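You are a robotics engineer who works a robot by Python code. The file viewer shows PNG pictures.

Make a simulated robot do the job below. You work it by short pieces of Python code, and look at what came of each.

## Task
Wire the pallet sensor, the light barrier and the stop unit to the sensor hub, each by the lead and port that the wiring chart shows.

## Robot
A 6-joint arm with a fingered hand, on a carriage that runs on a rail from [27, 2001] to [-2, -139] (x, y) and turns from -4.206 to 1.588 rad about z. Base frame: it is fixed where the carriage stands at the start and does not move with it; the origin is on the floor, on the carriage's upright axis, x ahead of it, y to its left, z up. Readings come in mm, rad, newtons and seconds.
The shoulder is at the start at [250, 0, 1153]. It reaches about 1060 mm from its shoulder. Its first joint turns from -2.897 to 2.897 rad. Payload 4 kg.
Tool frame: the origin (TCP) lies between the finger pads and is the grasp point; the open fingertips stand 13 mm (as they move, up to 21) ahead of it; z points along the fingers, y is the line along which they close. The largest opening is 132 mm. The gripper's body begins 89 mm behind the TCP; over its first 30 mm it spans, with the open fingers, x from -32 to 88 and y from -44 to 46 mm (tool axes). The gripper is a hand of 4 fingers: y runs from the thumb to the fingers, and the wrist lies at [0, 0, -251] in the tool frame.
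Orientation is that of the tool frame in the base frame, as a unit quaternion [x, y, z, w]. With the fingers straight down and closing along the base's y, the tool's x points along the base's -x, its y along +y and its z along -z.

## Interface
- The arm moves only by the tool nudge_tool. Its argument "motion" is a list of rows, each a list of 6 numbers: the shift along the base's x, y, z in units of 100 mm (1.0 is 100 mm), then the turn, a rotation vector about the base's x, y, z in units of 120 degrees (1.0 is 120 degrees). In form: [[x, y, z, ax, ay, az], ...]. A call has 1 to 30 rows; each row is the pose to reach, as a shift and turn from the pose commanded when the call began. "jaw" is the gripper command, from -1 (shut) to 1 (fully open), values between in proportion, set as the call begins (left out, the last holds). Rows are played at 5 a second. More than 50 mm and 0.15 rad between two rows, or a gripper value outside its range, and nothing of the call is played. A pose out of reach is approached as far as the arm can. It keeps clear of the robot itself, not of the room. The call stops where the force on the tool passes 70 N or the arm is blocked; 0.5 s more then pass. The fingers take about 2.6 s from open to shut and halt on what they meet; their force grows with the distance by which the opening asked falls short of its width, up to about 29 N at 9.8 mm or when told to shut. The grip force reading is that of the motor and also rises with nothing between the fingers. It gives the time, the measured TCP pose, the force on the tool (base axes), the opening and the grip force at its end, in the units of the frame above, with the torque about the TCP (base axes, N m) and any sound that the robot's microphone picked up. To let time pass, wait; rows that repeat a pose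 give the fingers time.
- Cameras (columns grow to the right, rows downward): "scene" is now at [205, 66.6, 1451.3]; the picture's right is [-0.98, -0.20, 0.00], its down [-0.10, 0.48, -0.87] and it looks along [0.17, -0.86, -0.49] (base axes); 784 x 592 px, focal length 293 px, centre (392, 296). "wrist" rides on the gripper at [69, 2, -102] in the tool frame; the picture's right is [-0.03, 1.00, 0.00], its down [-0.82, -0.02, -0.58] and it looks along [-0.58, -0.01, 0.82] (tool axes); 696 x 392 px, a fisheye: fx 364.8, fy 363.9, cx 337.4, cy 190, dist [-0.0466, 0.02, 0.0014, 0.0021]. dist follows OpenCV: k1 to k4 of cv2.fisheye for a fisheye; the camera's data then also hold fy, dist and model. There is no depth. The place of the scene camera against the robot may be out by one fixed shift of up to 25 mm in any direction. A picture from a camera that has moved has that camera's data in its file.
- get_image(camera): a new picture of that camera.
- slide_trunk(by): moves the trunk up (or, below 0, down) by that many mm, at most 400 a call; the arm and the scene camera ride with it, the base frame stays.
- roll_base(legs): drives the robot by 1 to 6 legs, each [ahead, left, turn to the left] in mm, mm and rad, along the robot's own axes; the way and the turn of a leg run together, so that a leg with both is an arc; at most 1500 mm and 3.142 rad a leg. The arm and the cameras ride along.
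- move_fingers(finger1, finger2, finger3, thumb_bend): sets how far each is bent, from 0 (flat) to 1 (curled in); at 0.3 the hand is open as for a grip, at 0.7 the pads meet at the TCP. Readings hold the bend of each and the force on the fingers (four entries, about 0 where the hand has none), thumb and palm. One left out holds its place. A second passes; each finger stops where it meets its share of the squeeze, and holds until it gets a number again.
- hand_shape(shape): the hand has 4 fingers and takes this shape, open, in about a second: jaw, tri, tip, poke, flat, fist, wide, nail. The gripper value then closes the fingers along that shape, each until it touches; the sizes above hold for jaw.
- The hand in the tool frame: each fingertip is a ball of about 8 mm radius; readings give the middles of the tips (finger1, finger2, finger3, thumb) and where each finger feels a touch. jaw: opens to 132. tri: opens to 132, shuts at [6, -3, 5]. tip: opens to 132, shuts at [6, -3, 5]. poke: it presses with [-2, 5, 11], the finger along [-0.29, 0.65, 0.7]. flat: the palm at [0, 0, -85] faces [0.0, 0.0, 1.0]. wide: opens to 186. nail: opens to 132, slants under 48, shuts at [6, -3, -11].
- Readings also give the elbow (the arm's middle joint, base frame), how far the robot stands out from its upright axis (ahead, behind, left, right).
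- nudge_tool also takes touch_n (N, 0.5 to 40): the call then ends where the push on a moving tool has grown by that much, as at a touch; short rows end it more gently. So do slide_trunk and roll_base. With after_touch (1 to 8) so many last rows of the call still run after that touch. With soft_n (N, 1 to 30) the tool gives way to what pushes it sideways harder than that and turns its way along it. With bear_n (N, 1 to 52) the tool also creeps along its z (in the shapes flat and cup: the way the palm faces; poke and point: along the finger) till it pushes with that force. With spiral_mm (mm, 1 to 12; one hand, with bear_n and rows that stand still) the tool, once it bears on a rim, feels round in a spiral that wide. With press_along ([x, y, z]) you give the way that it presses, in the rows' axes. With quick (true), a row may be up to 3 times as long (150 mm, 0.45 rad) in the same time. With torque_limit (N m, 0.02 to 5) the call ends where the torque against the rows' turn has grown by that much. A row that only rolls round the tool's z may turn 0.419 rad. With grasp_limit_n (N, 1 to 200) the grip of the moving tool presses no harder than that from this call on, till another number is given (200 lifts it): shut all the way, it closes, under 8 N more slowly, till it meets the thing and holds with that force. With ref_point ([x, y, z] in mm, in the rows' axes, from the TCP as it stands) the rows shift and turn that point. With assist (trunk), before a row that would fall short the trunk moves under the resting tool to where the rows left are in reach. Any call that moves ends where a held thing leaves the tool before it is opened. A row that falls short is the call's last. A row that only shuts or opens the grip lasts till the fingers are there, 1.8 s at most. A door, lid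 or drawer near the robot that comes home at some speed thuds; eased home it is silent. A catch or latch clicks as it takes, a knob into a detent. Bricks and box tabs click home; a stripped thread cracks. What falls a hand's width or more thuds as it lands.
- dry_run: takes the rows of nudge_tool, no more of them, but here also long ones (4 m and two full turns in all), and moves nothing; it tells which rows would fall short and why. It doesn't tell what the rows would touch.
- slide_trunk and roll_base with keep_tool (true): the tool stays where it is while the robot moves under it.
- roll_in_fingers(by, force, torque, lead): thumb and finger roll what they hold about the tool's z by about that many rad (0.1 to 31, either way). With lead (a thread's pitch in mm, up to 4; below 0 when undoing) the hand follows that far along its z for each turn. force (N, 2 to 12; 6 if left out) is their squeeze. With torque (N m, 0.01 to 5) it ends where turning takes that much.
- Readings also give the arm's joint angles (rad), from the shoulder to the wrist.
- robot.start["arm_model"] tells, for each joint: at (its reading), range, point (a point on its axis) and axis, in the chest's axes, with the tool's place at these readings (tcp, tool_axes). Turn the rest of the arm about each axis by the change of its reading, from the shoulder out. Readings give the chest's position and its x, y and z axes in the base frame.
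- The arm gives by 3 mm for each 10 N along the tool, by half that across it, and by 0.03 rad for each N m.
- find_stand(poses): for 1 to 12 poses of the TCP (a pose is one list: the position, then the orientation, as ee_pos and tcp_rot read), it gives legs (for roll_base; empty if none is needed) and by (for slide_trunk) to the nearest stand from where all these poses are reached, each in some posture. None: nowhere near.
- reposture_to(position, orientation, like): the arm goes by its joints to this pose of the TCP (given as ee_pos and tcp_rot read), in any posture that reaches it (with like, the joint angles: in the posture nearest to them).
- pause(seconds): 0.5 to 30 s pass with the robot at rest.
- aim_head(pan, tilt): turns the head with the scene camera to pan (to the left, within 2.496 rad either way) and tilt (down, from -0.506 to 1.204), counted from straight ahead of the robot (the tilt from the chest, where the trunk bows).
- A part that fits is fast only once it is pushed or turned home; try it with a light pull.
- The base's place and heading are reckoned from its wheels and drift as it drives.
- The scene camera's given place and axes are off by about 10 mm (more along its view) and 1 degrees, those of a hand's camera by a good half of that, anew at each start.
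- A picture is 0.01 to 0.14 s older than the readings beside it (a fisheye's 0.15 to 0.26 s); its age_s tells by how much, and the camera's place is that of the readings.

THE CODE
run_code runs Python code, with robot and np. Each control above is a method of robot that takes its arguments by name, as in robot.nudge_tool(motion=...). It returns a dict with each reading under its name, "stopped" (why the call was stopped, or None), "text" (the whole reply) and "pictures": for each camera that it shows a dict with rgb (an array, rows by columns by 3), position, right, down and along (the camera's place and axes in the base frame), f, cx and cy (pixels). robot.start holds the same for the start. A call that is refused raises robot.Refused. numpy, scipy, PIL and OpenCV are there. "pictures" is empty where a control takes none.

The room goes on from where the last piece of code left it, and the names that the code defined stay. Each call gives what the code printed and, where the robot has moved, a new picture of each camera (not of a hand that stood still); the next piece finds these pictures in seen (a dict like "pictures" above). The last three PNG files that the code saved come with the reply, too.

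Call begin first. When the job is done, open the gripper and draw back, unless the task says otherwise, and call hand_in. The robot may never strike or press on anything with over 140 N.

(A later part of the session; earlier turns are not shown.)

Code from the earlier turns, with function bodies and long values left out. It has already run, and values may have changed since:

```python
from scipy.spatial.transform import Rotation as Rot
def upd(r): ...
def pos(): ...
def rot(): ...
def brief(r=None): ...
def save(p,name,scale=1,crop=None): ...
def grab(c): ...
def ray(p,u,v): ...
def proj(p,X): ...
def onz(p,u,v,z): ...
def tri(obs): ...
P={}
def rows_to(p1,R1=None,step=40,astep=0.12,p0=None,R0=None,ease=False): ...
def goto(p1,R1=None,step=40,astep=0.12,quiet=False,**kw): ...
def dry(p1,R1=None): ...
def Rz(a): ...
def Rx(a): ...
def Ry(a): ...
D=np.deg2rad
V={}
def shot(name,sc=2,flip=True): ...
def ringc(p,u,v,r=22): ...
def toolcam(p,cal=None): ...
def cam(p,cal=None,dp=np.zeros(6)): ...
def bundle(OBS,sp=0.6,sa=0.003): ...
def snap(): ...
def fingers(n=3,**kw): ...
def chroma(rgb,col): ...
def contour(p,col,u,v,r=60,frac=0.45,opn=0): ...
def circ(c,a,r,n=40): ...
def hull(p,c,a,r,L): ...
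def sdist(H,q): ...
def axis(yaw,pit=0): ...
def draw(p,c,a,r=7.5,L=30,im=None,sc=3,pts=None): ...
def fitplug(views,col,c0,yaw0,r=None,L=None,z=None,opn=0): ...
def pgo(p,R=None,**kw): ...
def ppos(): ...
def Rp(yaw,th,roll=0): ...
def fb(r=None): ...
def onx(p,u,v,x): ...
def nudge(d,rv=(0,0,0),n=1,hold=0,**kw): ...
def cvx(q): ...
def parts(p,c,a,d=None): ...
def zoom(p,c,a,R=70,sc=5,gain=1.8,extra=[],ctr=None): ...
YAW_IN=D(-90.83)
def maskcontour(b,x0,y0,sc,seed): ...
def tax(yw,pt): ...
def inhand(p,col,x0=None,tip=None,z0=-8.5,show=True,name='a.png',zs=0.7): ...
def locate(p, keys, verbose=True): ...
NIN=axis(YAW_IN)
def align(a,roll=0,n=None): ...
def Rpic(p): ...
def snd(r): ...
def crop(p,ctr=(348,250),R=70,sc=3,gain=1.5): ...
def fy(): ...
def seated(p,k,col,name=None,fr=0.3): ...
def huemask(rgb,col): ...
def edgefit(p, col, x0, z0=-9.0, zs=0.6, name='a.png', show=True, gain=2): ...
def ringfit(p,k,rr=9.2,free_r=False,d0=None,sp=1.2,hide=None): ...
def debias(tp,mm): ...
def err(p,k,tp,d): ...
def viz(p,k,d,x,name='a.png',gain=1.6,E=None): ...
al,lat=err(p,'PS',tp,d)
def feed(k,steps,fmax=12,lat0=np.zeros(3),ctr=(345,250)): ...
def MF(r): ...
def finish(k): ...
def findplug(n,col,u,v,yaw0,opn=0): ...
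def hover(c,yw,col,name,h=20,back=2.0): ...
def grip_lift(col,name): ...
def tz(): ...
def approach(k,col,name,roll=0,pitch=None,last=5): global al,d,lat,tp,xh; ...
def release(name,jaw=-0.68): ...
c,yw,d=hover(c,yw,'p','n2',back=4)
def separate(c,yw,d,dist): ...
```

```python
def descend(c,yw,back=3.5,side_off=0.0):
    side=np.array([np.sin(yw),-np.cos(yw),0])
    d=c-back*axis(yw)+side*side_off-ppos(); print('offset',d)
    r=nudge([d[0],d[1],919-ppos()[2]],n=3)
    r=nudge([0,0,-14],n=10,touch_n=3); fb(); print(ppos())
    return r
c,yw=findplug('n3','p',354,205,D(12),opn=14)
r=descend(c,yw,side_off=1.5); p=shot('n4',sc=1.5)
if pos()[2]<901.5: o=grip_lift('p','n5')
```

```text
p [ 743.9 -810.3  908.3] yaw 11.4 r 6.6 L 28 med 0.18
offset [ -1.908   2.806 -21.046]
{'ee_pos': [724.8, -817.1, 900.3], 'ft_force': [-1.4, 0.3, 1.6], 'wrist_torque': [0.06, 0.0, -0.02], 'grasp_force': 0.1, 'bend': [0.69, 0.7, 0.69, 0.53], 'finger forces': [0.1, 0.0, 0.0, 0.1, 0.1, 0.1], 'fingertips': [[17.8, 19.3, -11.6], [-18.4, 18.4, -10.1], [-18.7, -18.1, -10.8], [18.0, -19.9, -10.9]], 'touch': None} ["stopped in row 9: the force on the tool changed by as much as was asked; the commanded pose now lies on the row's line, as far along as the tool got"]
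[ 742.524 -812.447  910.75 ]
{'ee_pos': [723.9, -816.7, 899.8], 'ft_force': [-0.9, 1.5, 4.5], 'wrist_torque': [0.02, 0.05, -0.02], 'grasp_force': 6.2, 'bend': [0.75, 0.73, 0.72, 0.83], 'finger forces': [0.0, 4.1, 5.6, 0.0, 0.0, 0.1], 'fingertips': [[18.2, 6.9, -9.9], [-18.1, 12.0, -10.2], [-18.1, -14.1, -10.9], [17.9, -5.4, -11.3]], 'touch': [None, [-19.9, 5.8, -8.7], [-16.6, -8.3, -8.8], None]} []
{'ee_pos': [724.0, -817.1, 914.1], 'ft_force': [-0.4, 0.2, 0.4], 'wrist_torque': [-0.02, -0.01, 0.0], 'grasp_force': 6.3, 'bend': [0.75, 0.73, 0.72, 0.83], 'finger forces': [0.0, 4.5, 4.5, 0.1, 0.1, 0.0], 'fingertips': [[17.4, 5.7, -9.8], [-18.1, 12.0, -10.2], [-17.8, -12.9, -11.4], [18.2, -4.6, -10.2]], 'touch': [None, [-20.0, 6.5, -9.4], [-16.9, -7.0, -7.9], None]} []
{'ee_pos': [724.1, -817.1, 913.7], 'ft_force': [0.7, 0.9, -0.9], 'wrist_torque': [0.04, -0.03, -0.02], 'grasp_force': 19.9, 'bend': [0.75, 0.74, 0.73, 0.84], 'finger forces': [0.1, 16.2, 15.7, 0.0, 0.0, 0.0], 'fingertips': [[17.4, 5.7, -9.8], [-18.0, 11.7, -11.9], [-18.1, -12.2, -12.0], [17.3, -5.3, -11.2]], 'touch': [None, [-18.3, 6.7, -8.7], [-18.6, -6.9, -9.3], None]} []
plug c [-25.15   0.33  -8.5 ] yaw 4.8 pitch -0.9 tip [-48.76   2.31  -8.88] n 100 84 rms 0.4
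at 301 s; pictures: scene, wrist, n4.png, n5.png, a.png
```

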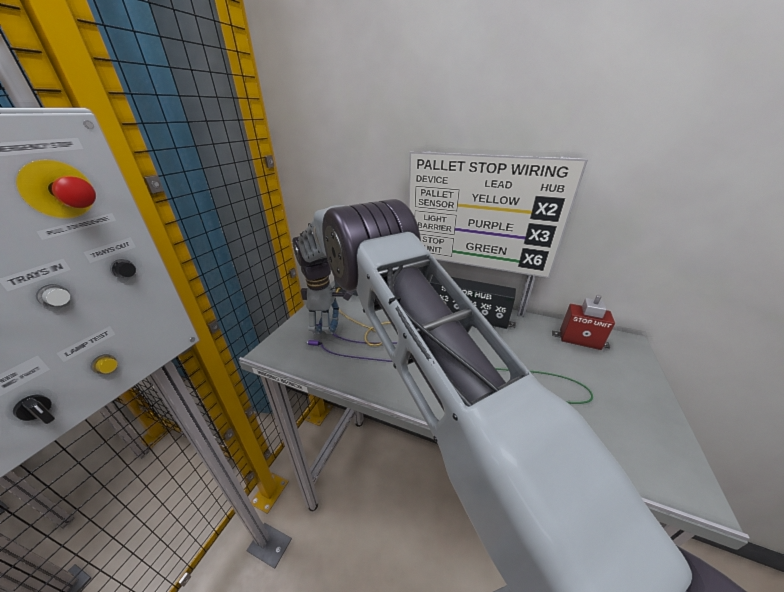

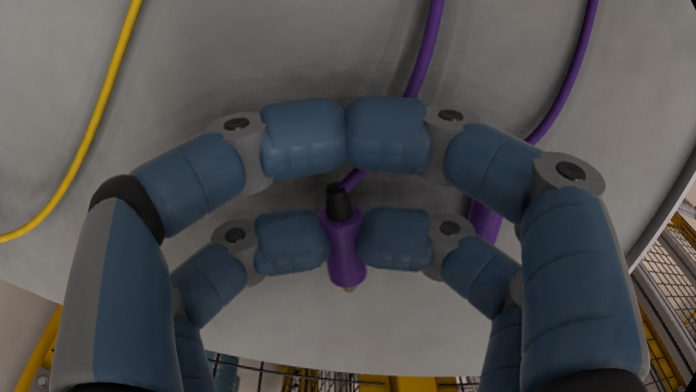

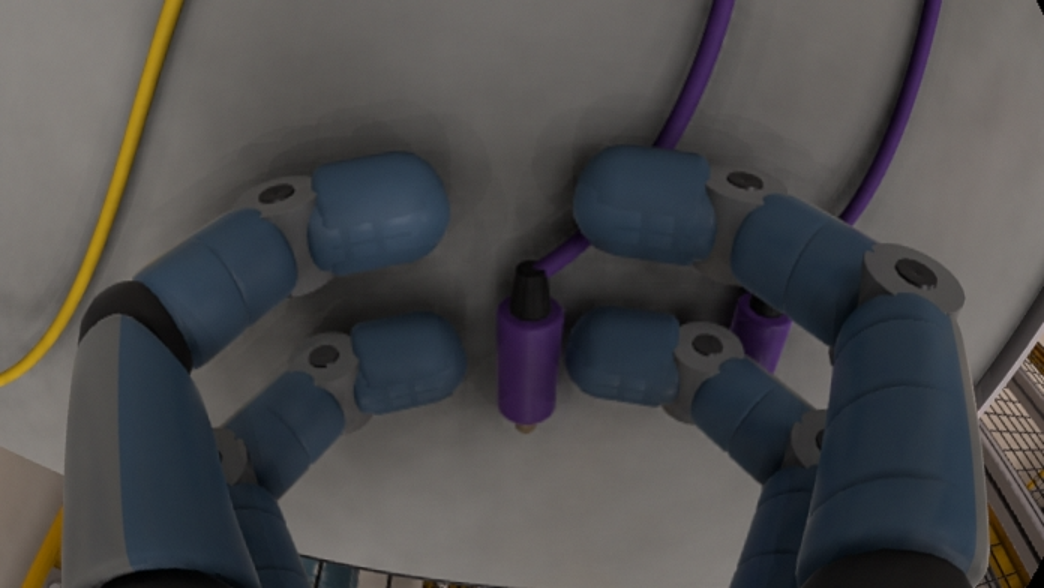

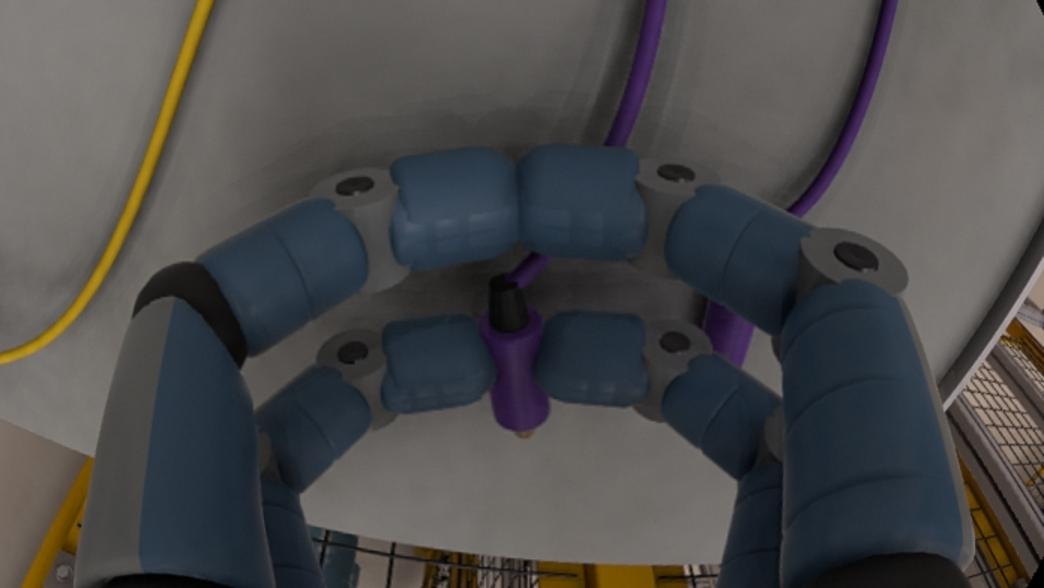

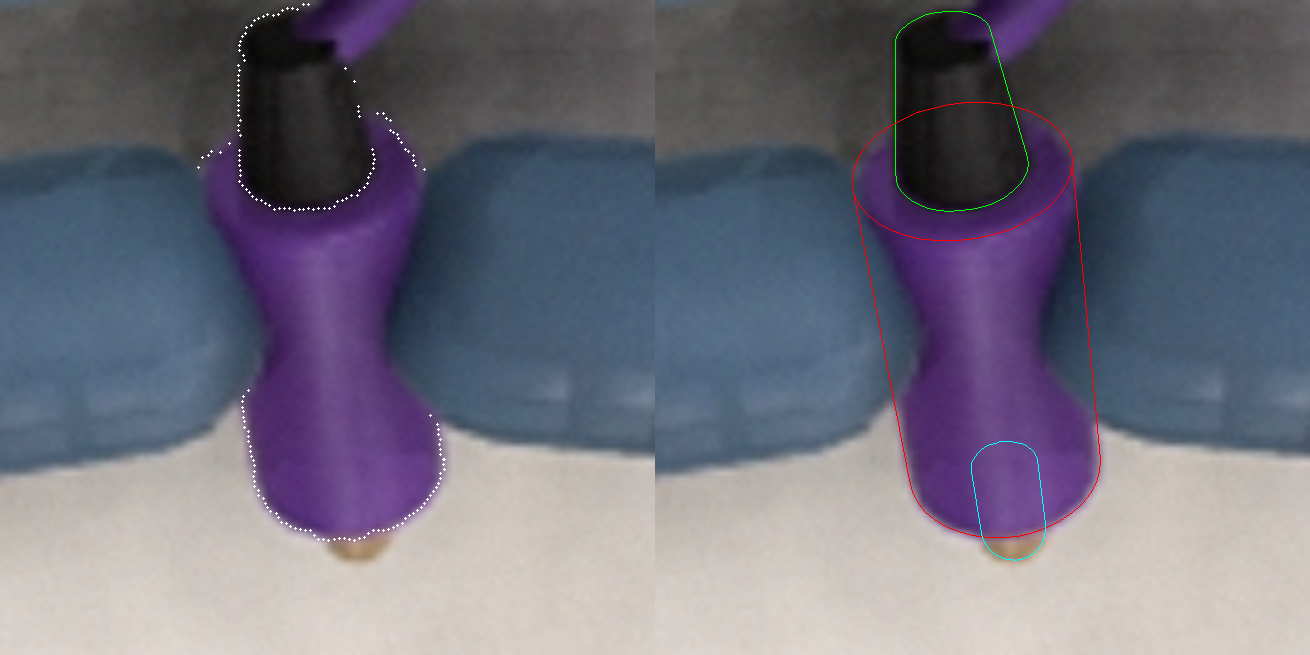

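```python
pgo([735,-800,960],Rp(D(10),0),step=15,quiet=True)
pgo([710,-715,975],Rp(D(10),0),step=15,quiet=True)
pgo([560,-725,1030],Rp(D(-30),0),step=20,astep=0.08,quiet=True); shot('q0',sc=1.5); save(grab('scene'),'s.png',2.5,crop=(230,240,640,450))
pgo([420,-850,1020],Rp(D(-80),0),step=20,astep=0.08,quiet=True)
pgo([384,-955,955],Rot.from_rotvec(NIN*D(22))*Rp(YAW_IN,0),step=20,astep=0.08); fb()
z0=tz(); print('touch z',z0)
p=shot('q1',sc=1.5)
o=edgefit(p,'p',o[0],z0=z0,zs=0.3); xh=o[0]; tp=o[3]
d,E=ringfit(p,'X3',rr=9.05); print(err(p,'X3',tp,d))
```

```text
{'stopped': None, 'clock': 311.4, 'ee_pos': [387.0, -936.6, 944.7], 'tcp_rot': [0.7, 0.689, 0.13, 0.136], 'ft_force': [0.2, 0.3, -0.5], 'wrist_torque': [-0.01, -0.02, -0.01], 'finger_gap': 0.0, 'grasp_force': 19.8}
{'ee_pos': [387.0, -936.6, 944.7], 'ft_force': [0.2, 0.3, -0.5], 'wrist_torque': [-0.01, -0.02, -0.01], 'grasp_force': 19.8, 'bend': [0.75, 0.74, 0.73, 0.84], 'finger forces': [0.0, 16.6, 15.5, 0.0, 0.0, 0.1], 'fingertips': [[17.4, 5.7, -9.8], [-18.0, 11.7, -11.9], [-18.1, -12.2, -12.0], [17.3, -5.3, -11.2]], 'touch': [None, [-19.3, 6.6, -9.0], [-17.6, -8.1, -9.2], None]} []
touch z -8.966666666666667
plug c [-24.75   0.32  -9.06] yaw 3.7 pitch -1.1 tip [-48.39   1.85  -9.52] n 90 95 rms 0.45
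X3 ring shift [ 0.28 -0.15  0.12] r 9.05 n 90
(np.float64(-39.796412984022055), array([-2.468,  0.036,  8.005]))
at 314 s; pictures: scene, wrist, s.png, q1.png, a.png
```

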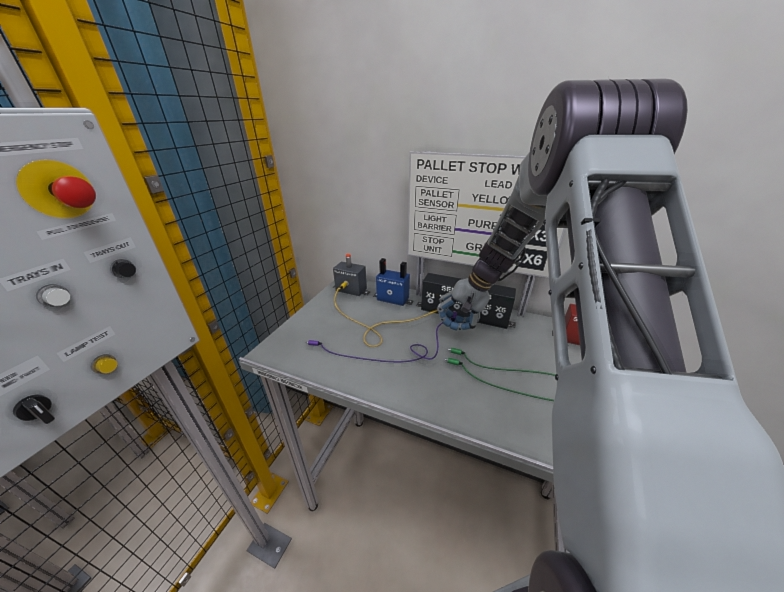

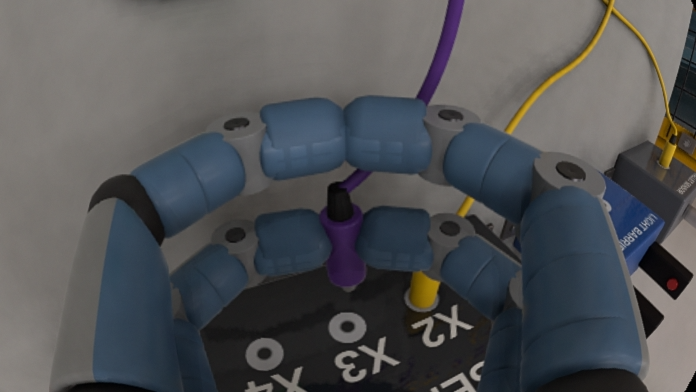

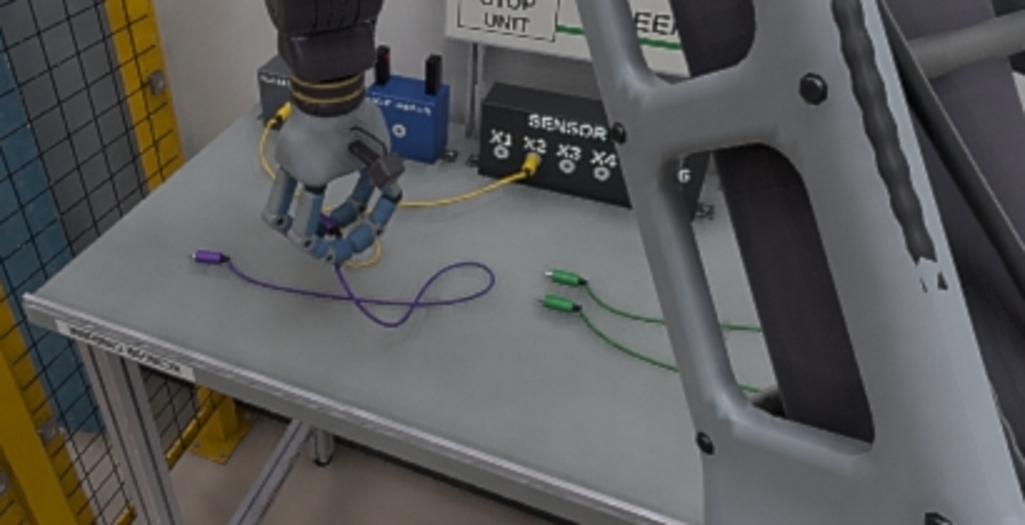

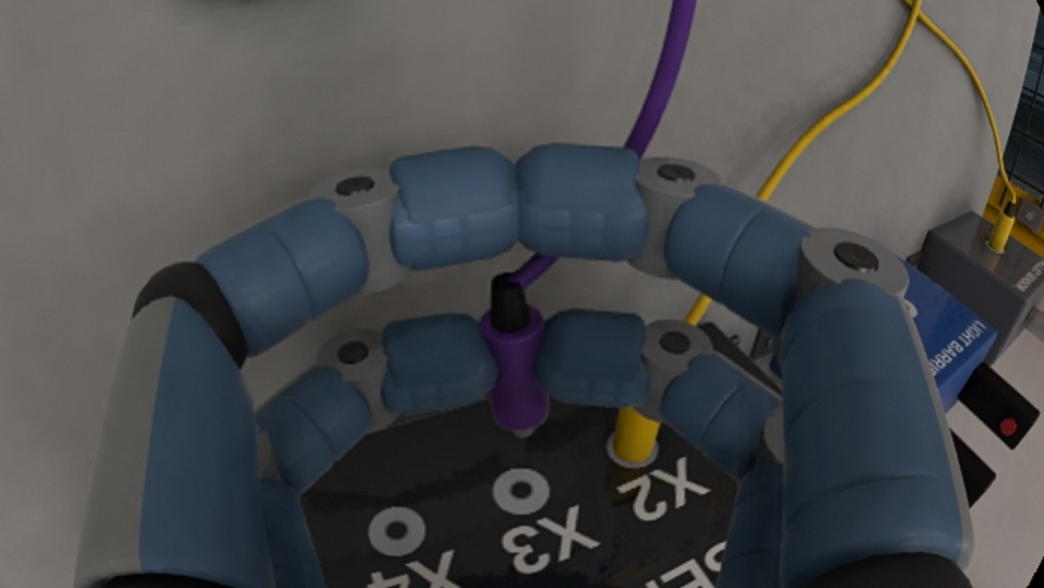

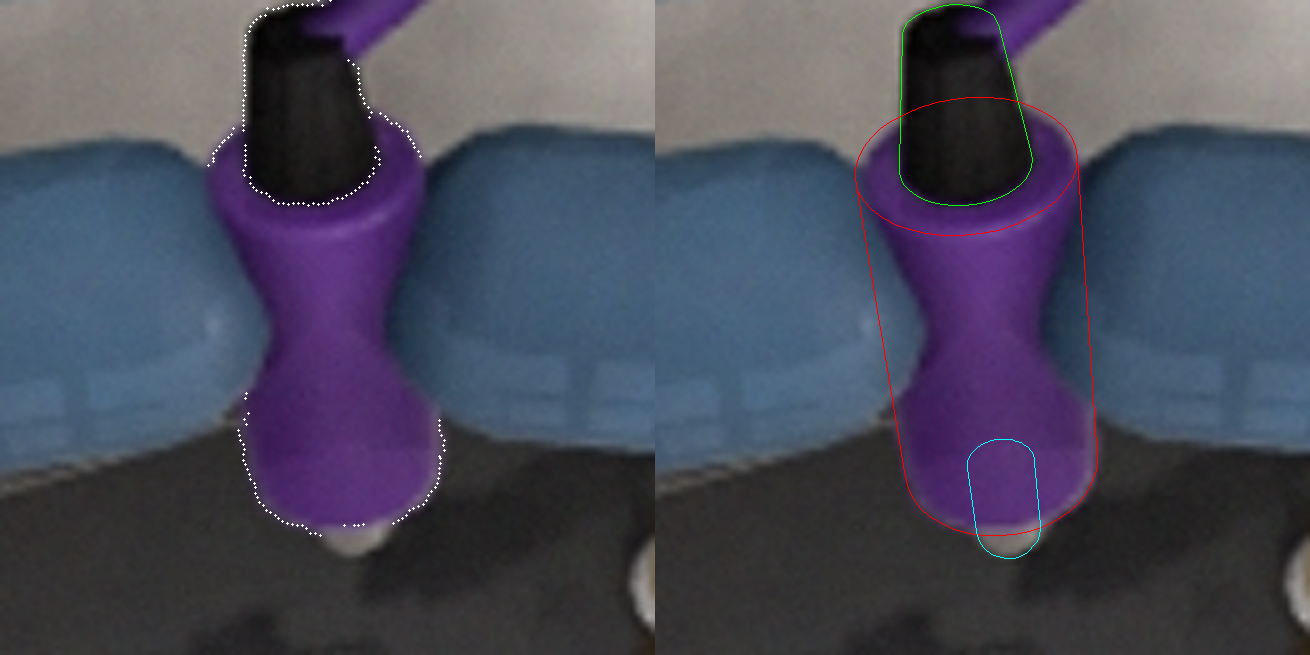

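```python
approach('X3','p','q2',roll=22)
```

```text
plug c [-24.69   0.29  -9.06] yaw 3.5 pitch -1.0 tip [-48.34   1.74  -9.46] n 90 93 rms 0.46
X3 ring shift [-0.45 -0.29 -0.46] r 9.04 n 90
along -15.7 lat [ 0.26  -0.004 -0.698] axis [-0.015 -1.    -0.002]
plug c [-24.57   0.26  -8.97] yaw 3.4 pitch -0.2 tip [-48.23   1.67  -9.04] n 90 94 rms 0.47
X3 ring shift [-0.19 -0.53  1.03] r 9.06 n 73
along -6.5 lat [ 0.094 -0.001  0.362] axis [-0.01  -1.    -0.014]
[0.9, -0.6, -0.7]
at 318 s; pictures: scene, wrist, q20.png, q21.png, a.png
```

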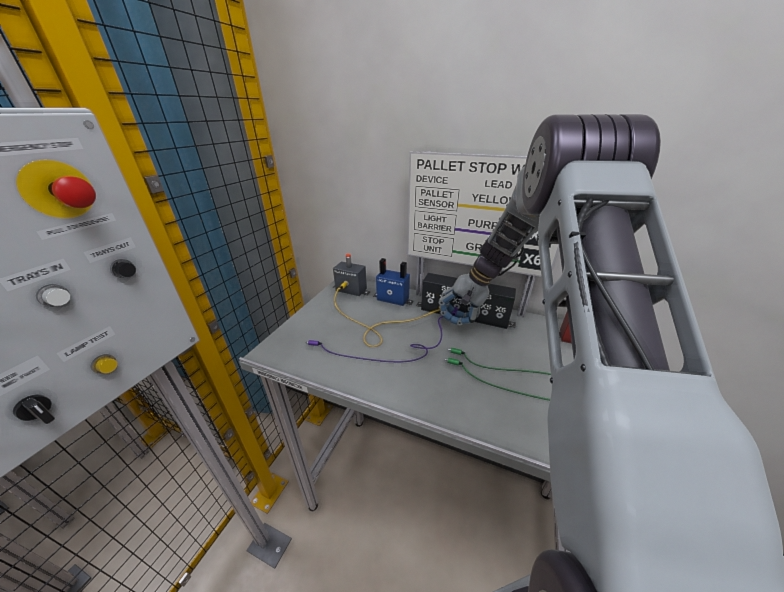

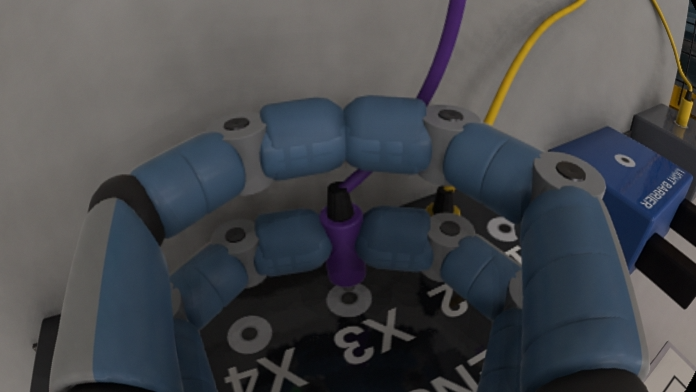

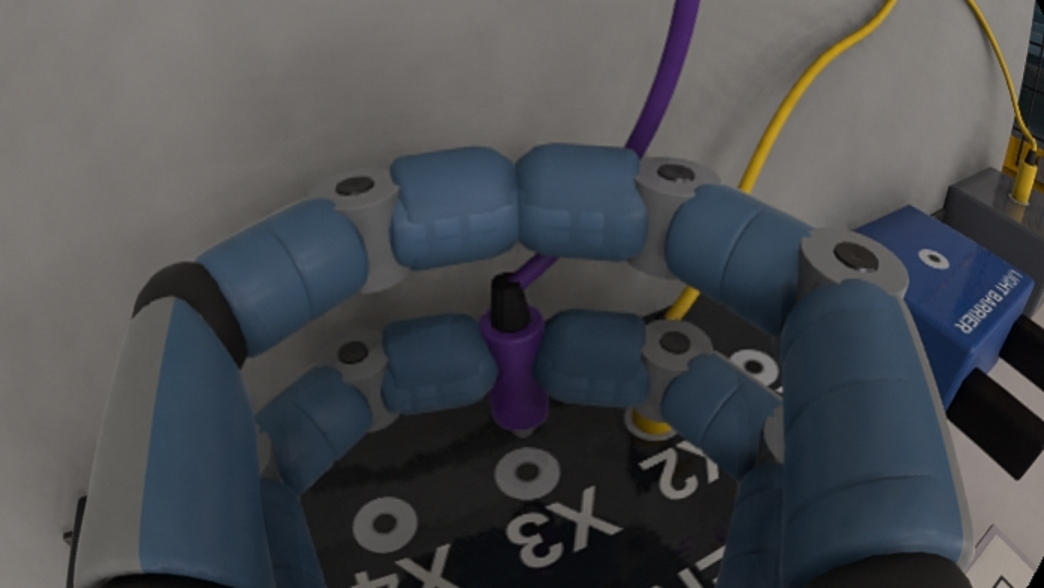

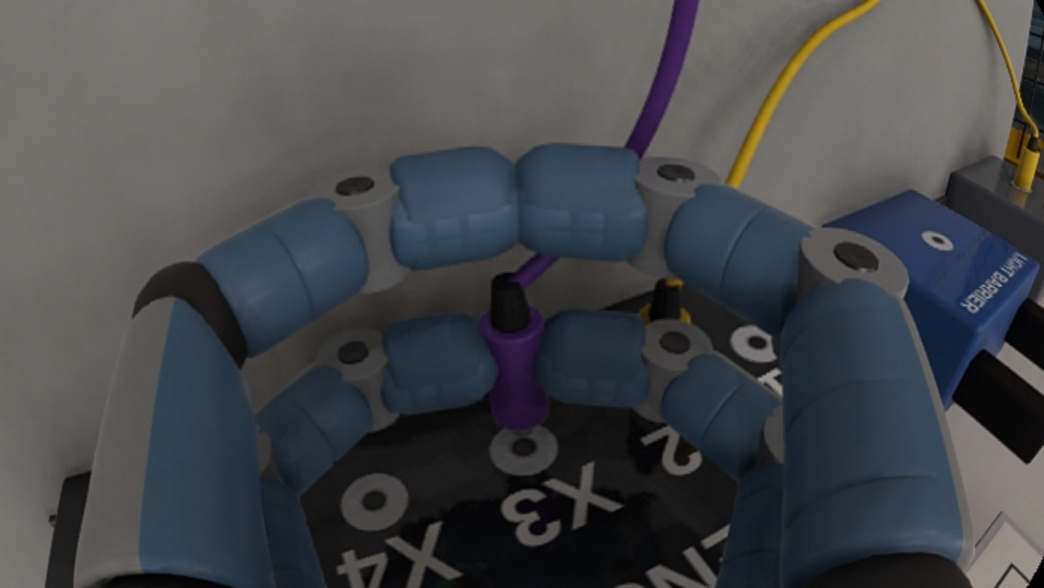

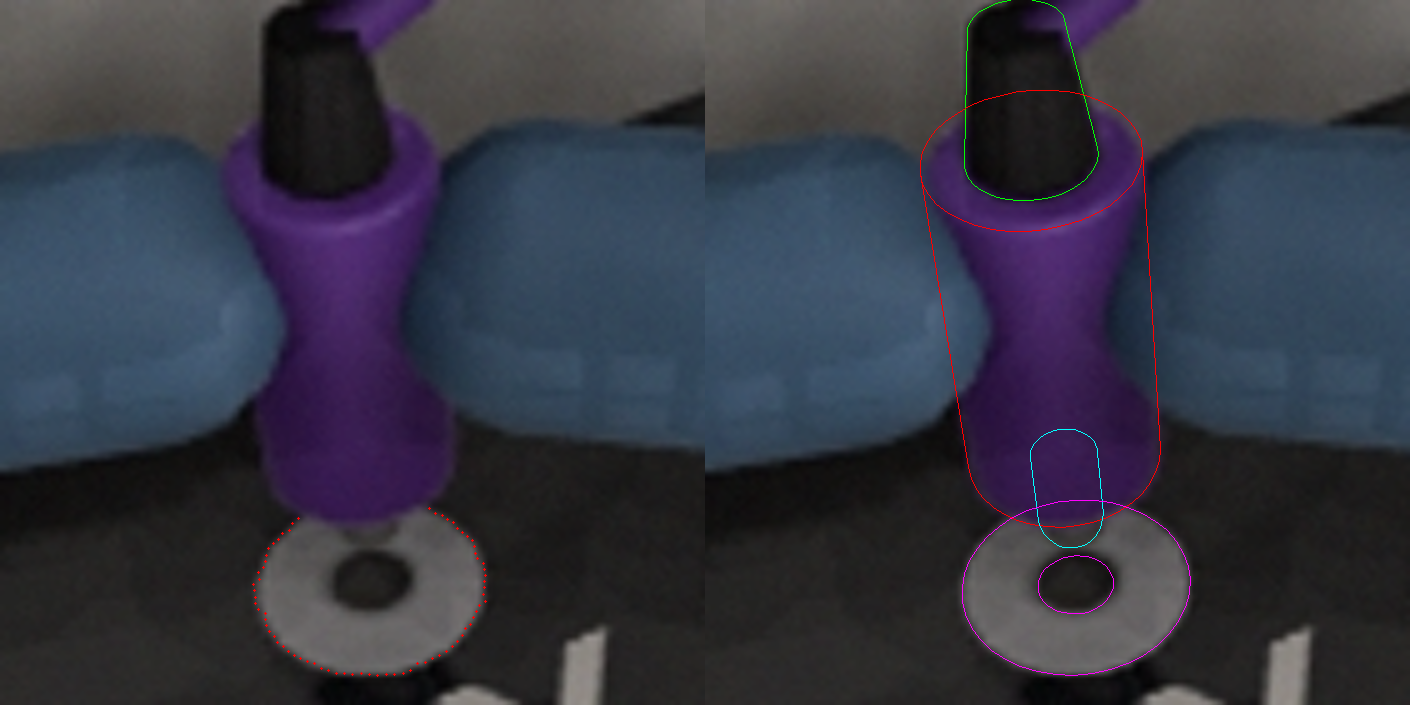

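```python
r=feed('X3',(6,3,3,3,3,3,3),lat0=-lat,fmax=14); fb()
```

```text
-1.8 ['mean force: [-0.25, -0.11, -0.16]']
1.5 ['mean force: [0.5, 1.43, -0.11]']
4.2 ['mean force: [0.71, 4.76, -0.45]']
6.0 ['mean force: [-0.42, 7.77, 0.12]']
7.1 ['mean force: [0.23, 11.21, 0.82]']
11.0 ['mean force: [-0.09, 9.49, 1.05]', 'heard: snap']
{'ee_pos': [391.6, -986.9, 939.1], 'ft_force': [-0.1, 10.1, 1.2], 'wrist_torque': [-0.11, 0.0, -0.06], 'grasp_force': 19.9, 'bend': [0.75, 0.74, 0.73, 0.84], 'finger forces': [0.0, 16.1, 16.5, 0.1, 0.1, 0.1], 'fingertips': [[17.4, 5.7, -9.8], [-18.0, 11.7, -11.9], [-18.1, -12.2, -12.0], [17.3, -5.3, -11.2]], 'touch': [None, [-20.0, 6.4, -9.1], [-19.1, -7.1, -9.0], None]} ['heard: snap']
at 325 s; pictures: scene, wrist, a.png
```

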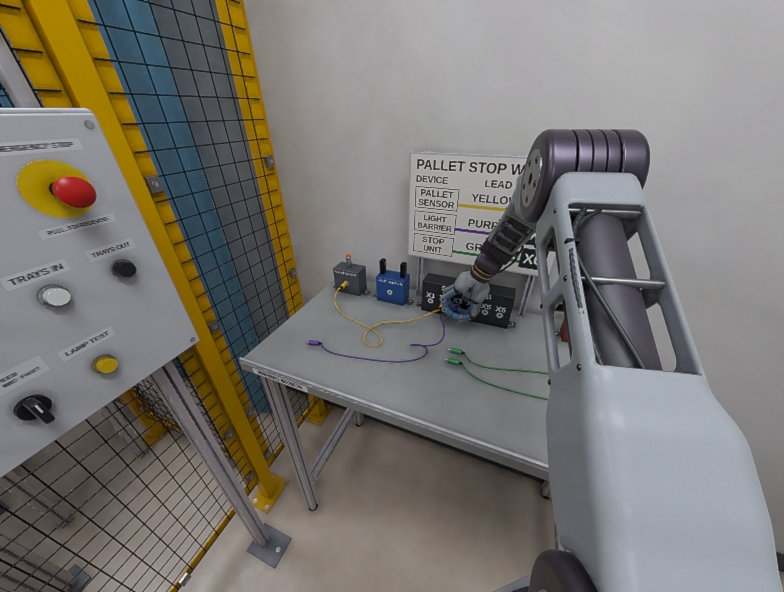

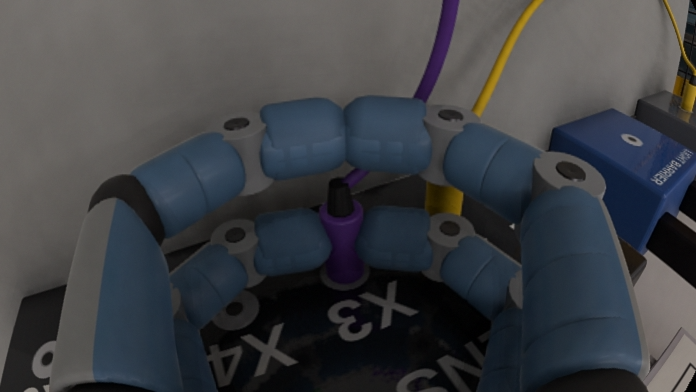

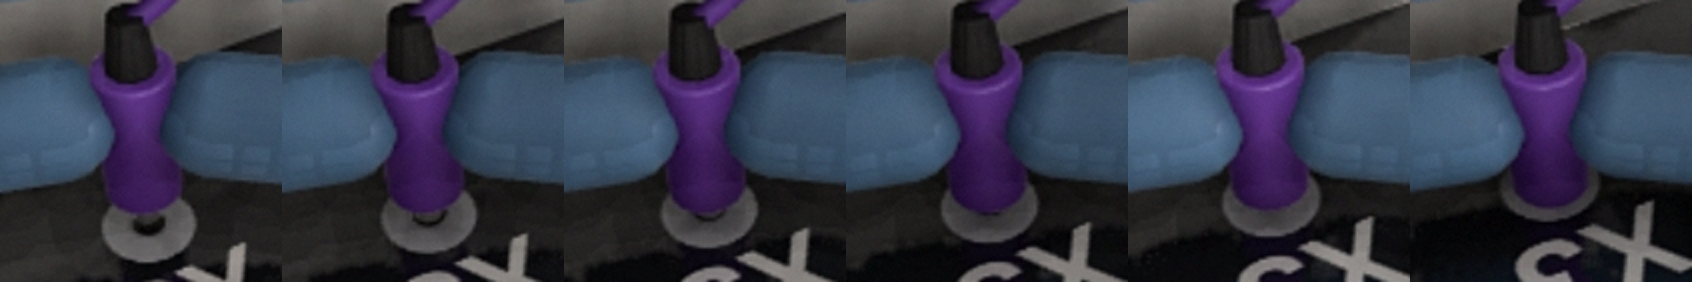

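```python
finish('X3'); release('q3')
T_=lambda o: print(*tri([(cam(V[n]),u/2-.25,v/2-.25) for n,(u,v) in o.items()]))
print('LB post(+x) top front'); T_({'v7':(515,574),'v8':(38,592)})
print('LB post(-x) top front'); T_({'v6':(1014,580),'v0':(972,616),'v7':(340,566)})
print('LB top front -x corner'); T_({'v6':(951,425),'v0':(930,556)})
print('SU block top front -x corner');T_({'v5':(556,541),'v4':(6,434)})
print('SU rod top');T_({'v5':(621,620),'v4':(54,536),'v3':(14,565)})
print('chart corner'); T_({'v5':(905,628),'v4':(354,637),'v0':(384,680)})
s_=P['s2']
def ony(p,u,v,y):
    d=ray(p,u,v); return p['position']+d*(y-p['position'][1])/d[1]
for n,(u,v) in dict(tipmid=(411,313),plateTL=(391.5,250),plateBL=(392,263),cam=(454,268)).items(): print(n,ony(s_,u,v,-779)-[449.8,-779.2,1078.2])
```

```text
home [-0.31 12.9   1.17] 11.1 []
pull [ 0.8  -2.4  -0.41] 11.7 []
rest [ 0.22 -0.42 -0.6 ] 11.7 []
21.6 ['mean force: [-0.06, 0.04, 0.19]']
[0.5, -0.1, 0.1] []
[0.3, -0.6, -0.1] []
LB post(+x) top front
[  643.606 -1078.349  1043.518] [[0.2, 0.4], [0.0, -0.4]]
LB post(-x) top front
[  574.859 -1059.444  1043.274] [[1.0, -1.9], [1.6, 2.2], [-3.8, -3.3]]
LB top front -x corner
[  559.741 -1066.342   976.642] [[-1.5, -1.3], [0.7, 0.7]]
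SU block top front -x corner
[   16.741 -1028.906  1023.627] [[0.4, -2.0], [-0.7, 1.8]]
SU rod top
[   36.024 -1051.084  1047.792] [[0.5, -1.5], [-0.7, 0.3], [0.0, 0.7]]
chart corner
[  151.54  -1106.968  1053.435] [[-0.7, 0.4], [-0.2, 1.2], [0.6, -0.8]]
tipmid [4.302 0.2   5.819]
plateTL [ 49.456   0.2   144.814]
plateBL [ 48.404   0.2   117.001]
cam [-75.437   0.2   127.745]
at 333 s; pictures: scene, wrist, q3.png
```

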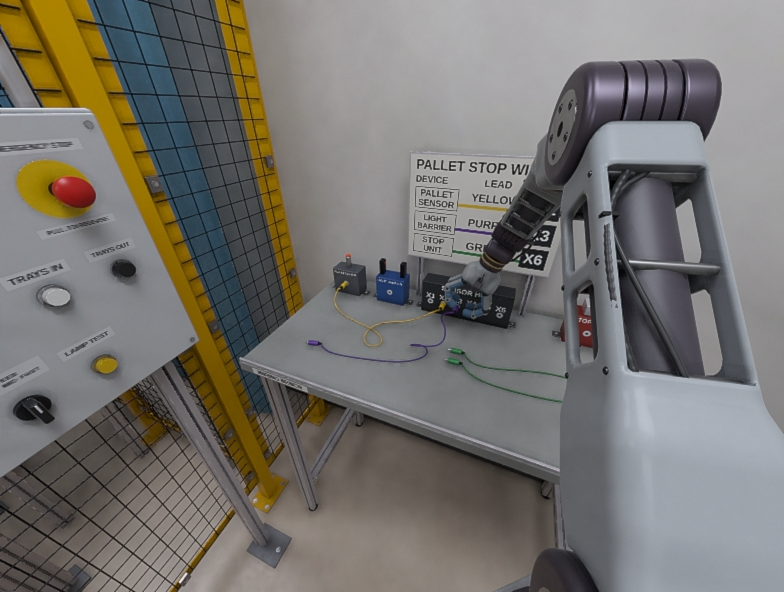

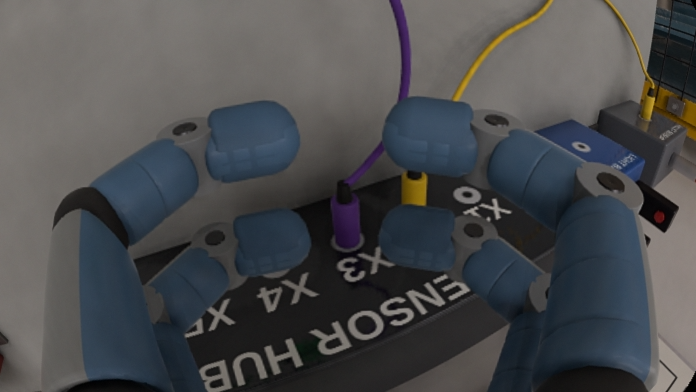

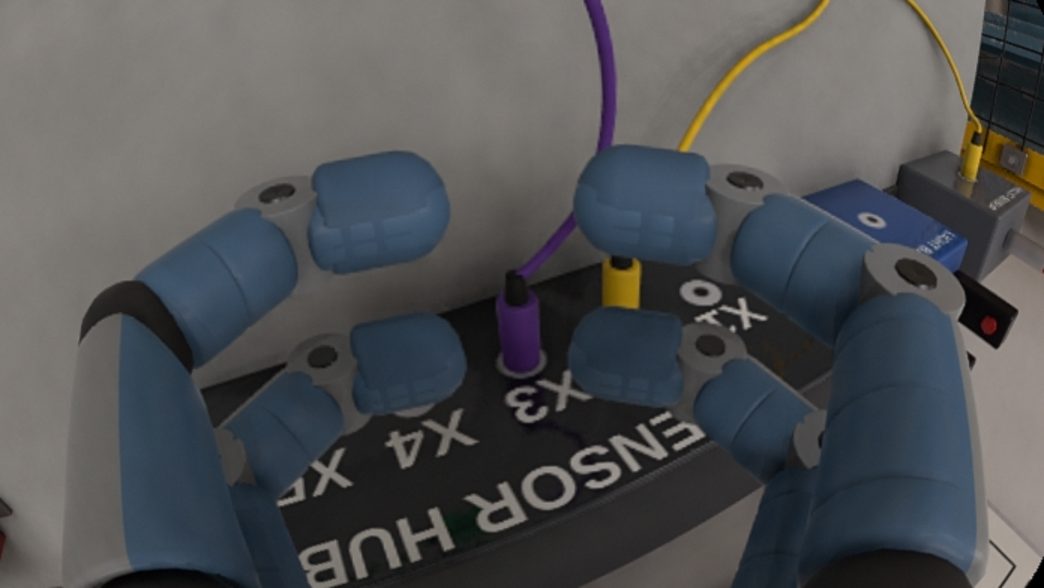

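```python
pgo([480,-880,1050],Rp(D(-60),0),step=35,quiet=True)
pgo([712,-760,975],Rp(D(14),0),step=35,quiet=True); shot('t0',sc=1.5)
c0=np.array([732,-756,908.3]); u,v=proj(cam(V['t0']),c0); print(u,v)
c,yw=findplug('t0','p',u,v,D(14),opn=10)
c,yw,d=hover(c,yw,'p','t1',back=3.5)
```

```text
337.6152568744806 172.57055693091564
p [ 737.4 -754.6  908.3] yaw 13.7 r 6.6 L 28 med 0.2
p [ 733.2 -754.1  908.3] yaw 13.1 r 6.6 L 28 med 0.32
offset [ -3.968  -0.656 -19.65 ]
at 340 s; pictures: scene, wrist, t0.png, t1.png
```

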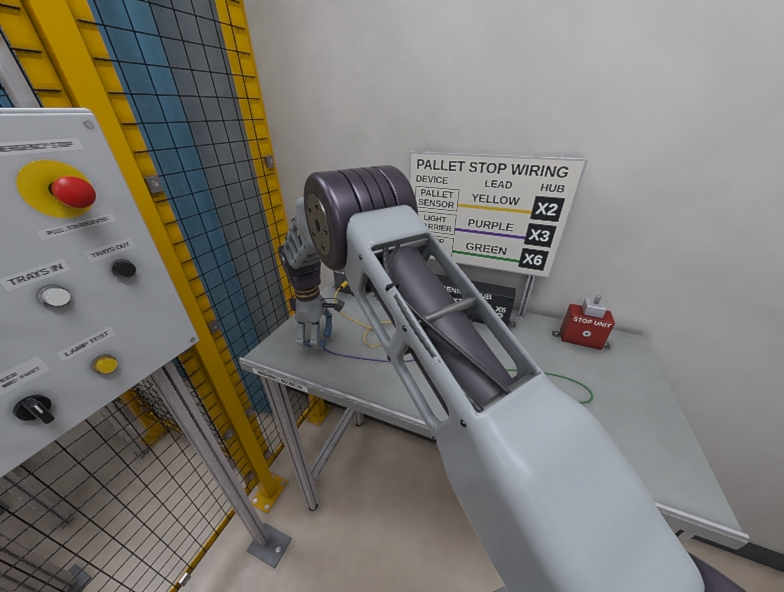

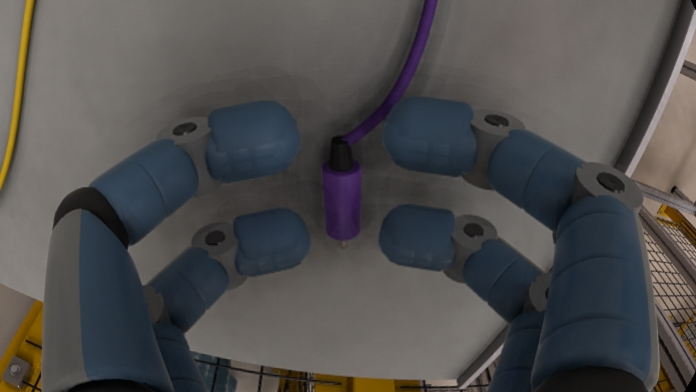

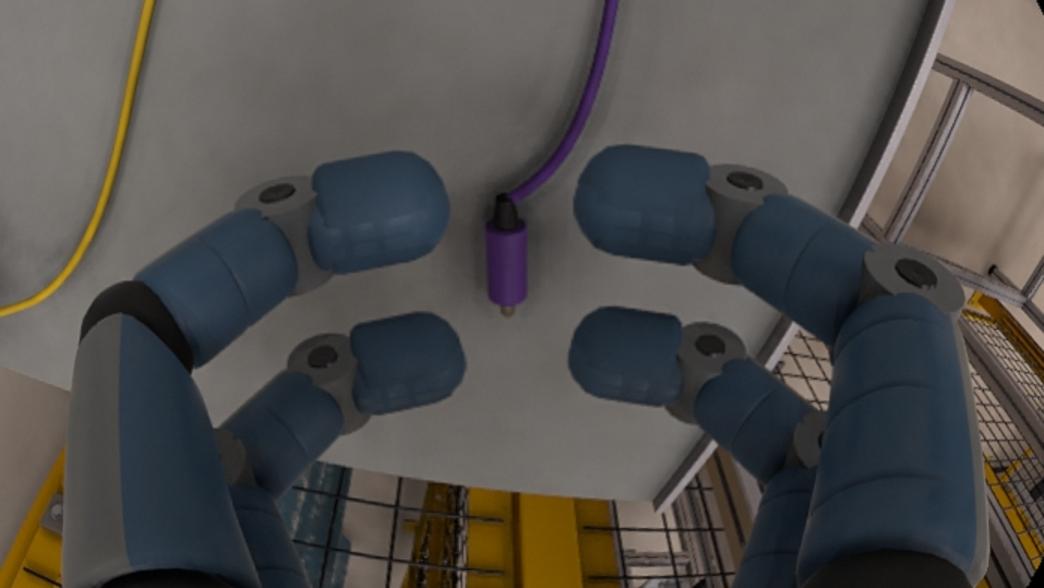

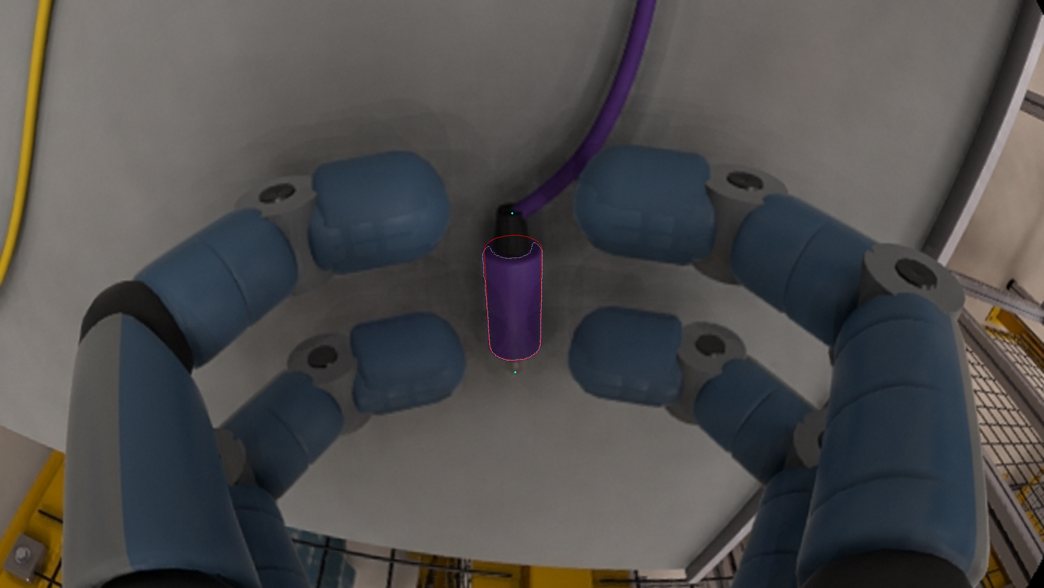

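```python
r=descend(c,yw,back=3,side_off=2); p=shot('t2',sc=1.5)
if pos()[2]<901.5: o=grip_lift('p','t3')
```

```text
offset [ -3.028  -2.491 -19.65 ]
{'ee_pos': [713.8, -761.5, 899.7], 'ft_force': [0.2, 0.3, 1.7], 'wrist_torque': [0.05, 0.02, -0.03], 'grasp_force': 0.1, 'bend': [0.7, 0.69, 0.69, 0.53], 'finger forces': [0.1, 0.1, 0.0, 0.1, 0.0, 0.0], 'fingertips': [[18.0, 18.4, -11.6], [-18.2, 19.2, -10.4], [-18.9, -18.7, -10.7], [18.1, -18.1, -10.9]], 'touch': None} ["stopped in row 9: the force on the tool changed by as much as was asked; the commanded pose now lies on the row's line, as far along as the tool got"]
[ 731.688 -757.128  909.991]
{'ee_pos': [713.8, -761.3, 900.2], 'ft_force': [-0.8, 1.7, 2.6], 'wrist_torque': [0.03, 0.04, 0.02], 'grasp_force': 5.6, 'bend': [0.75, 0.73, 0.72, 0.83], 'finger forces': [0.0, 4.5, 5.6, 0.0, 0.1, 0.0], 'fingertips': [[17.8, 6.2, -10.0], [-18.6, 12.3, -11.2], [-17.6, -14.8, -10.1], [18.6, -4.7, -10.2]], 'touch': [None, [-19.7, 6.6, -11.6], [-17.1, -7.8, -10.0], None]} []
{'ee_pos': [712.9, -762.3, 915.3], 'ft_force': [-0.3, 0.3, -0.5], 'wrist_torque': [0.03, -0.01, -0.03], 'grasp_force': 5.9, 'bend': [0.75, 0.73, 0.72, 0.83], 'finger forces': [0.0, 4.8, 4.6, 0.0, 0.0, 0.0], 'fingertips': [[17.8, 6.2, -10.0], [-18.6, 12.3, -11.2], [-18.8, -13.5, -10.6], [18.6, -4.7, -10.2]], 'touch': [None, [-20.2, 6.7, -11.2], [-16.0, -8.0, -10.8], None]} []
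{'ee_pos': [712.9, -762.3, 914.9], 'ft_force': [0.8, -0.8, 0.7], 'wrist_torque': [0.0, 0.01, 0.02], 'grasp_force': 20.2, 'bend': [0.76, 0.73, 0.73, 0.84], 'finger forces': [0.0, 15.9, 16.1, 0.0, 0.0, 0.0], 'fingertips': [[18.1, 5.9, -10.4], [-18.6, 12.4, -12.0], [-18.5, -12.0, -11.5], [17.7, -4.9, -11.3]], 'touch': [None, [-20.2, 6.9, -10.9], [-16.9, -7.0, -9.6], None]} []
plug c [-24.24   0.62  -9.05] yaw 10.0 pitch -4.0 tip [-47.52   4.71 -10.7 ] n 119 87 rms 0.43
at 351 s; pictures: scene, wrist, t2.png, t3.png, a.png
```

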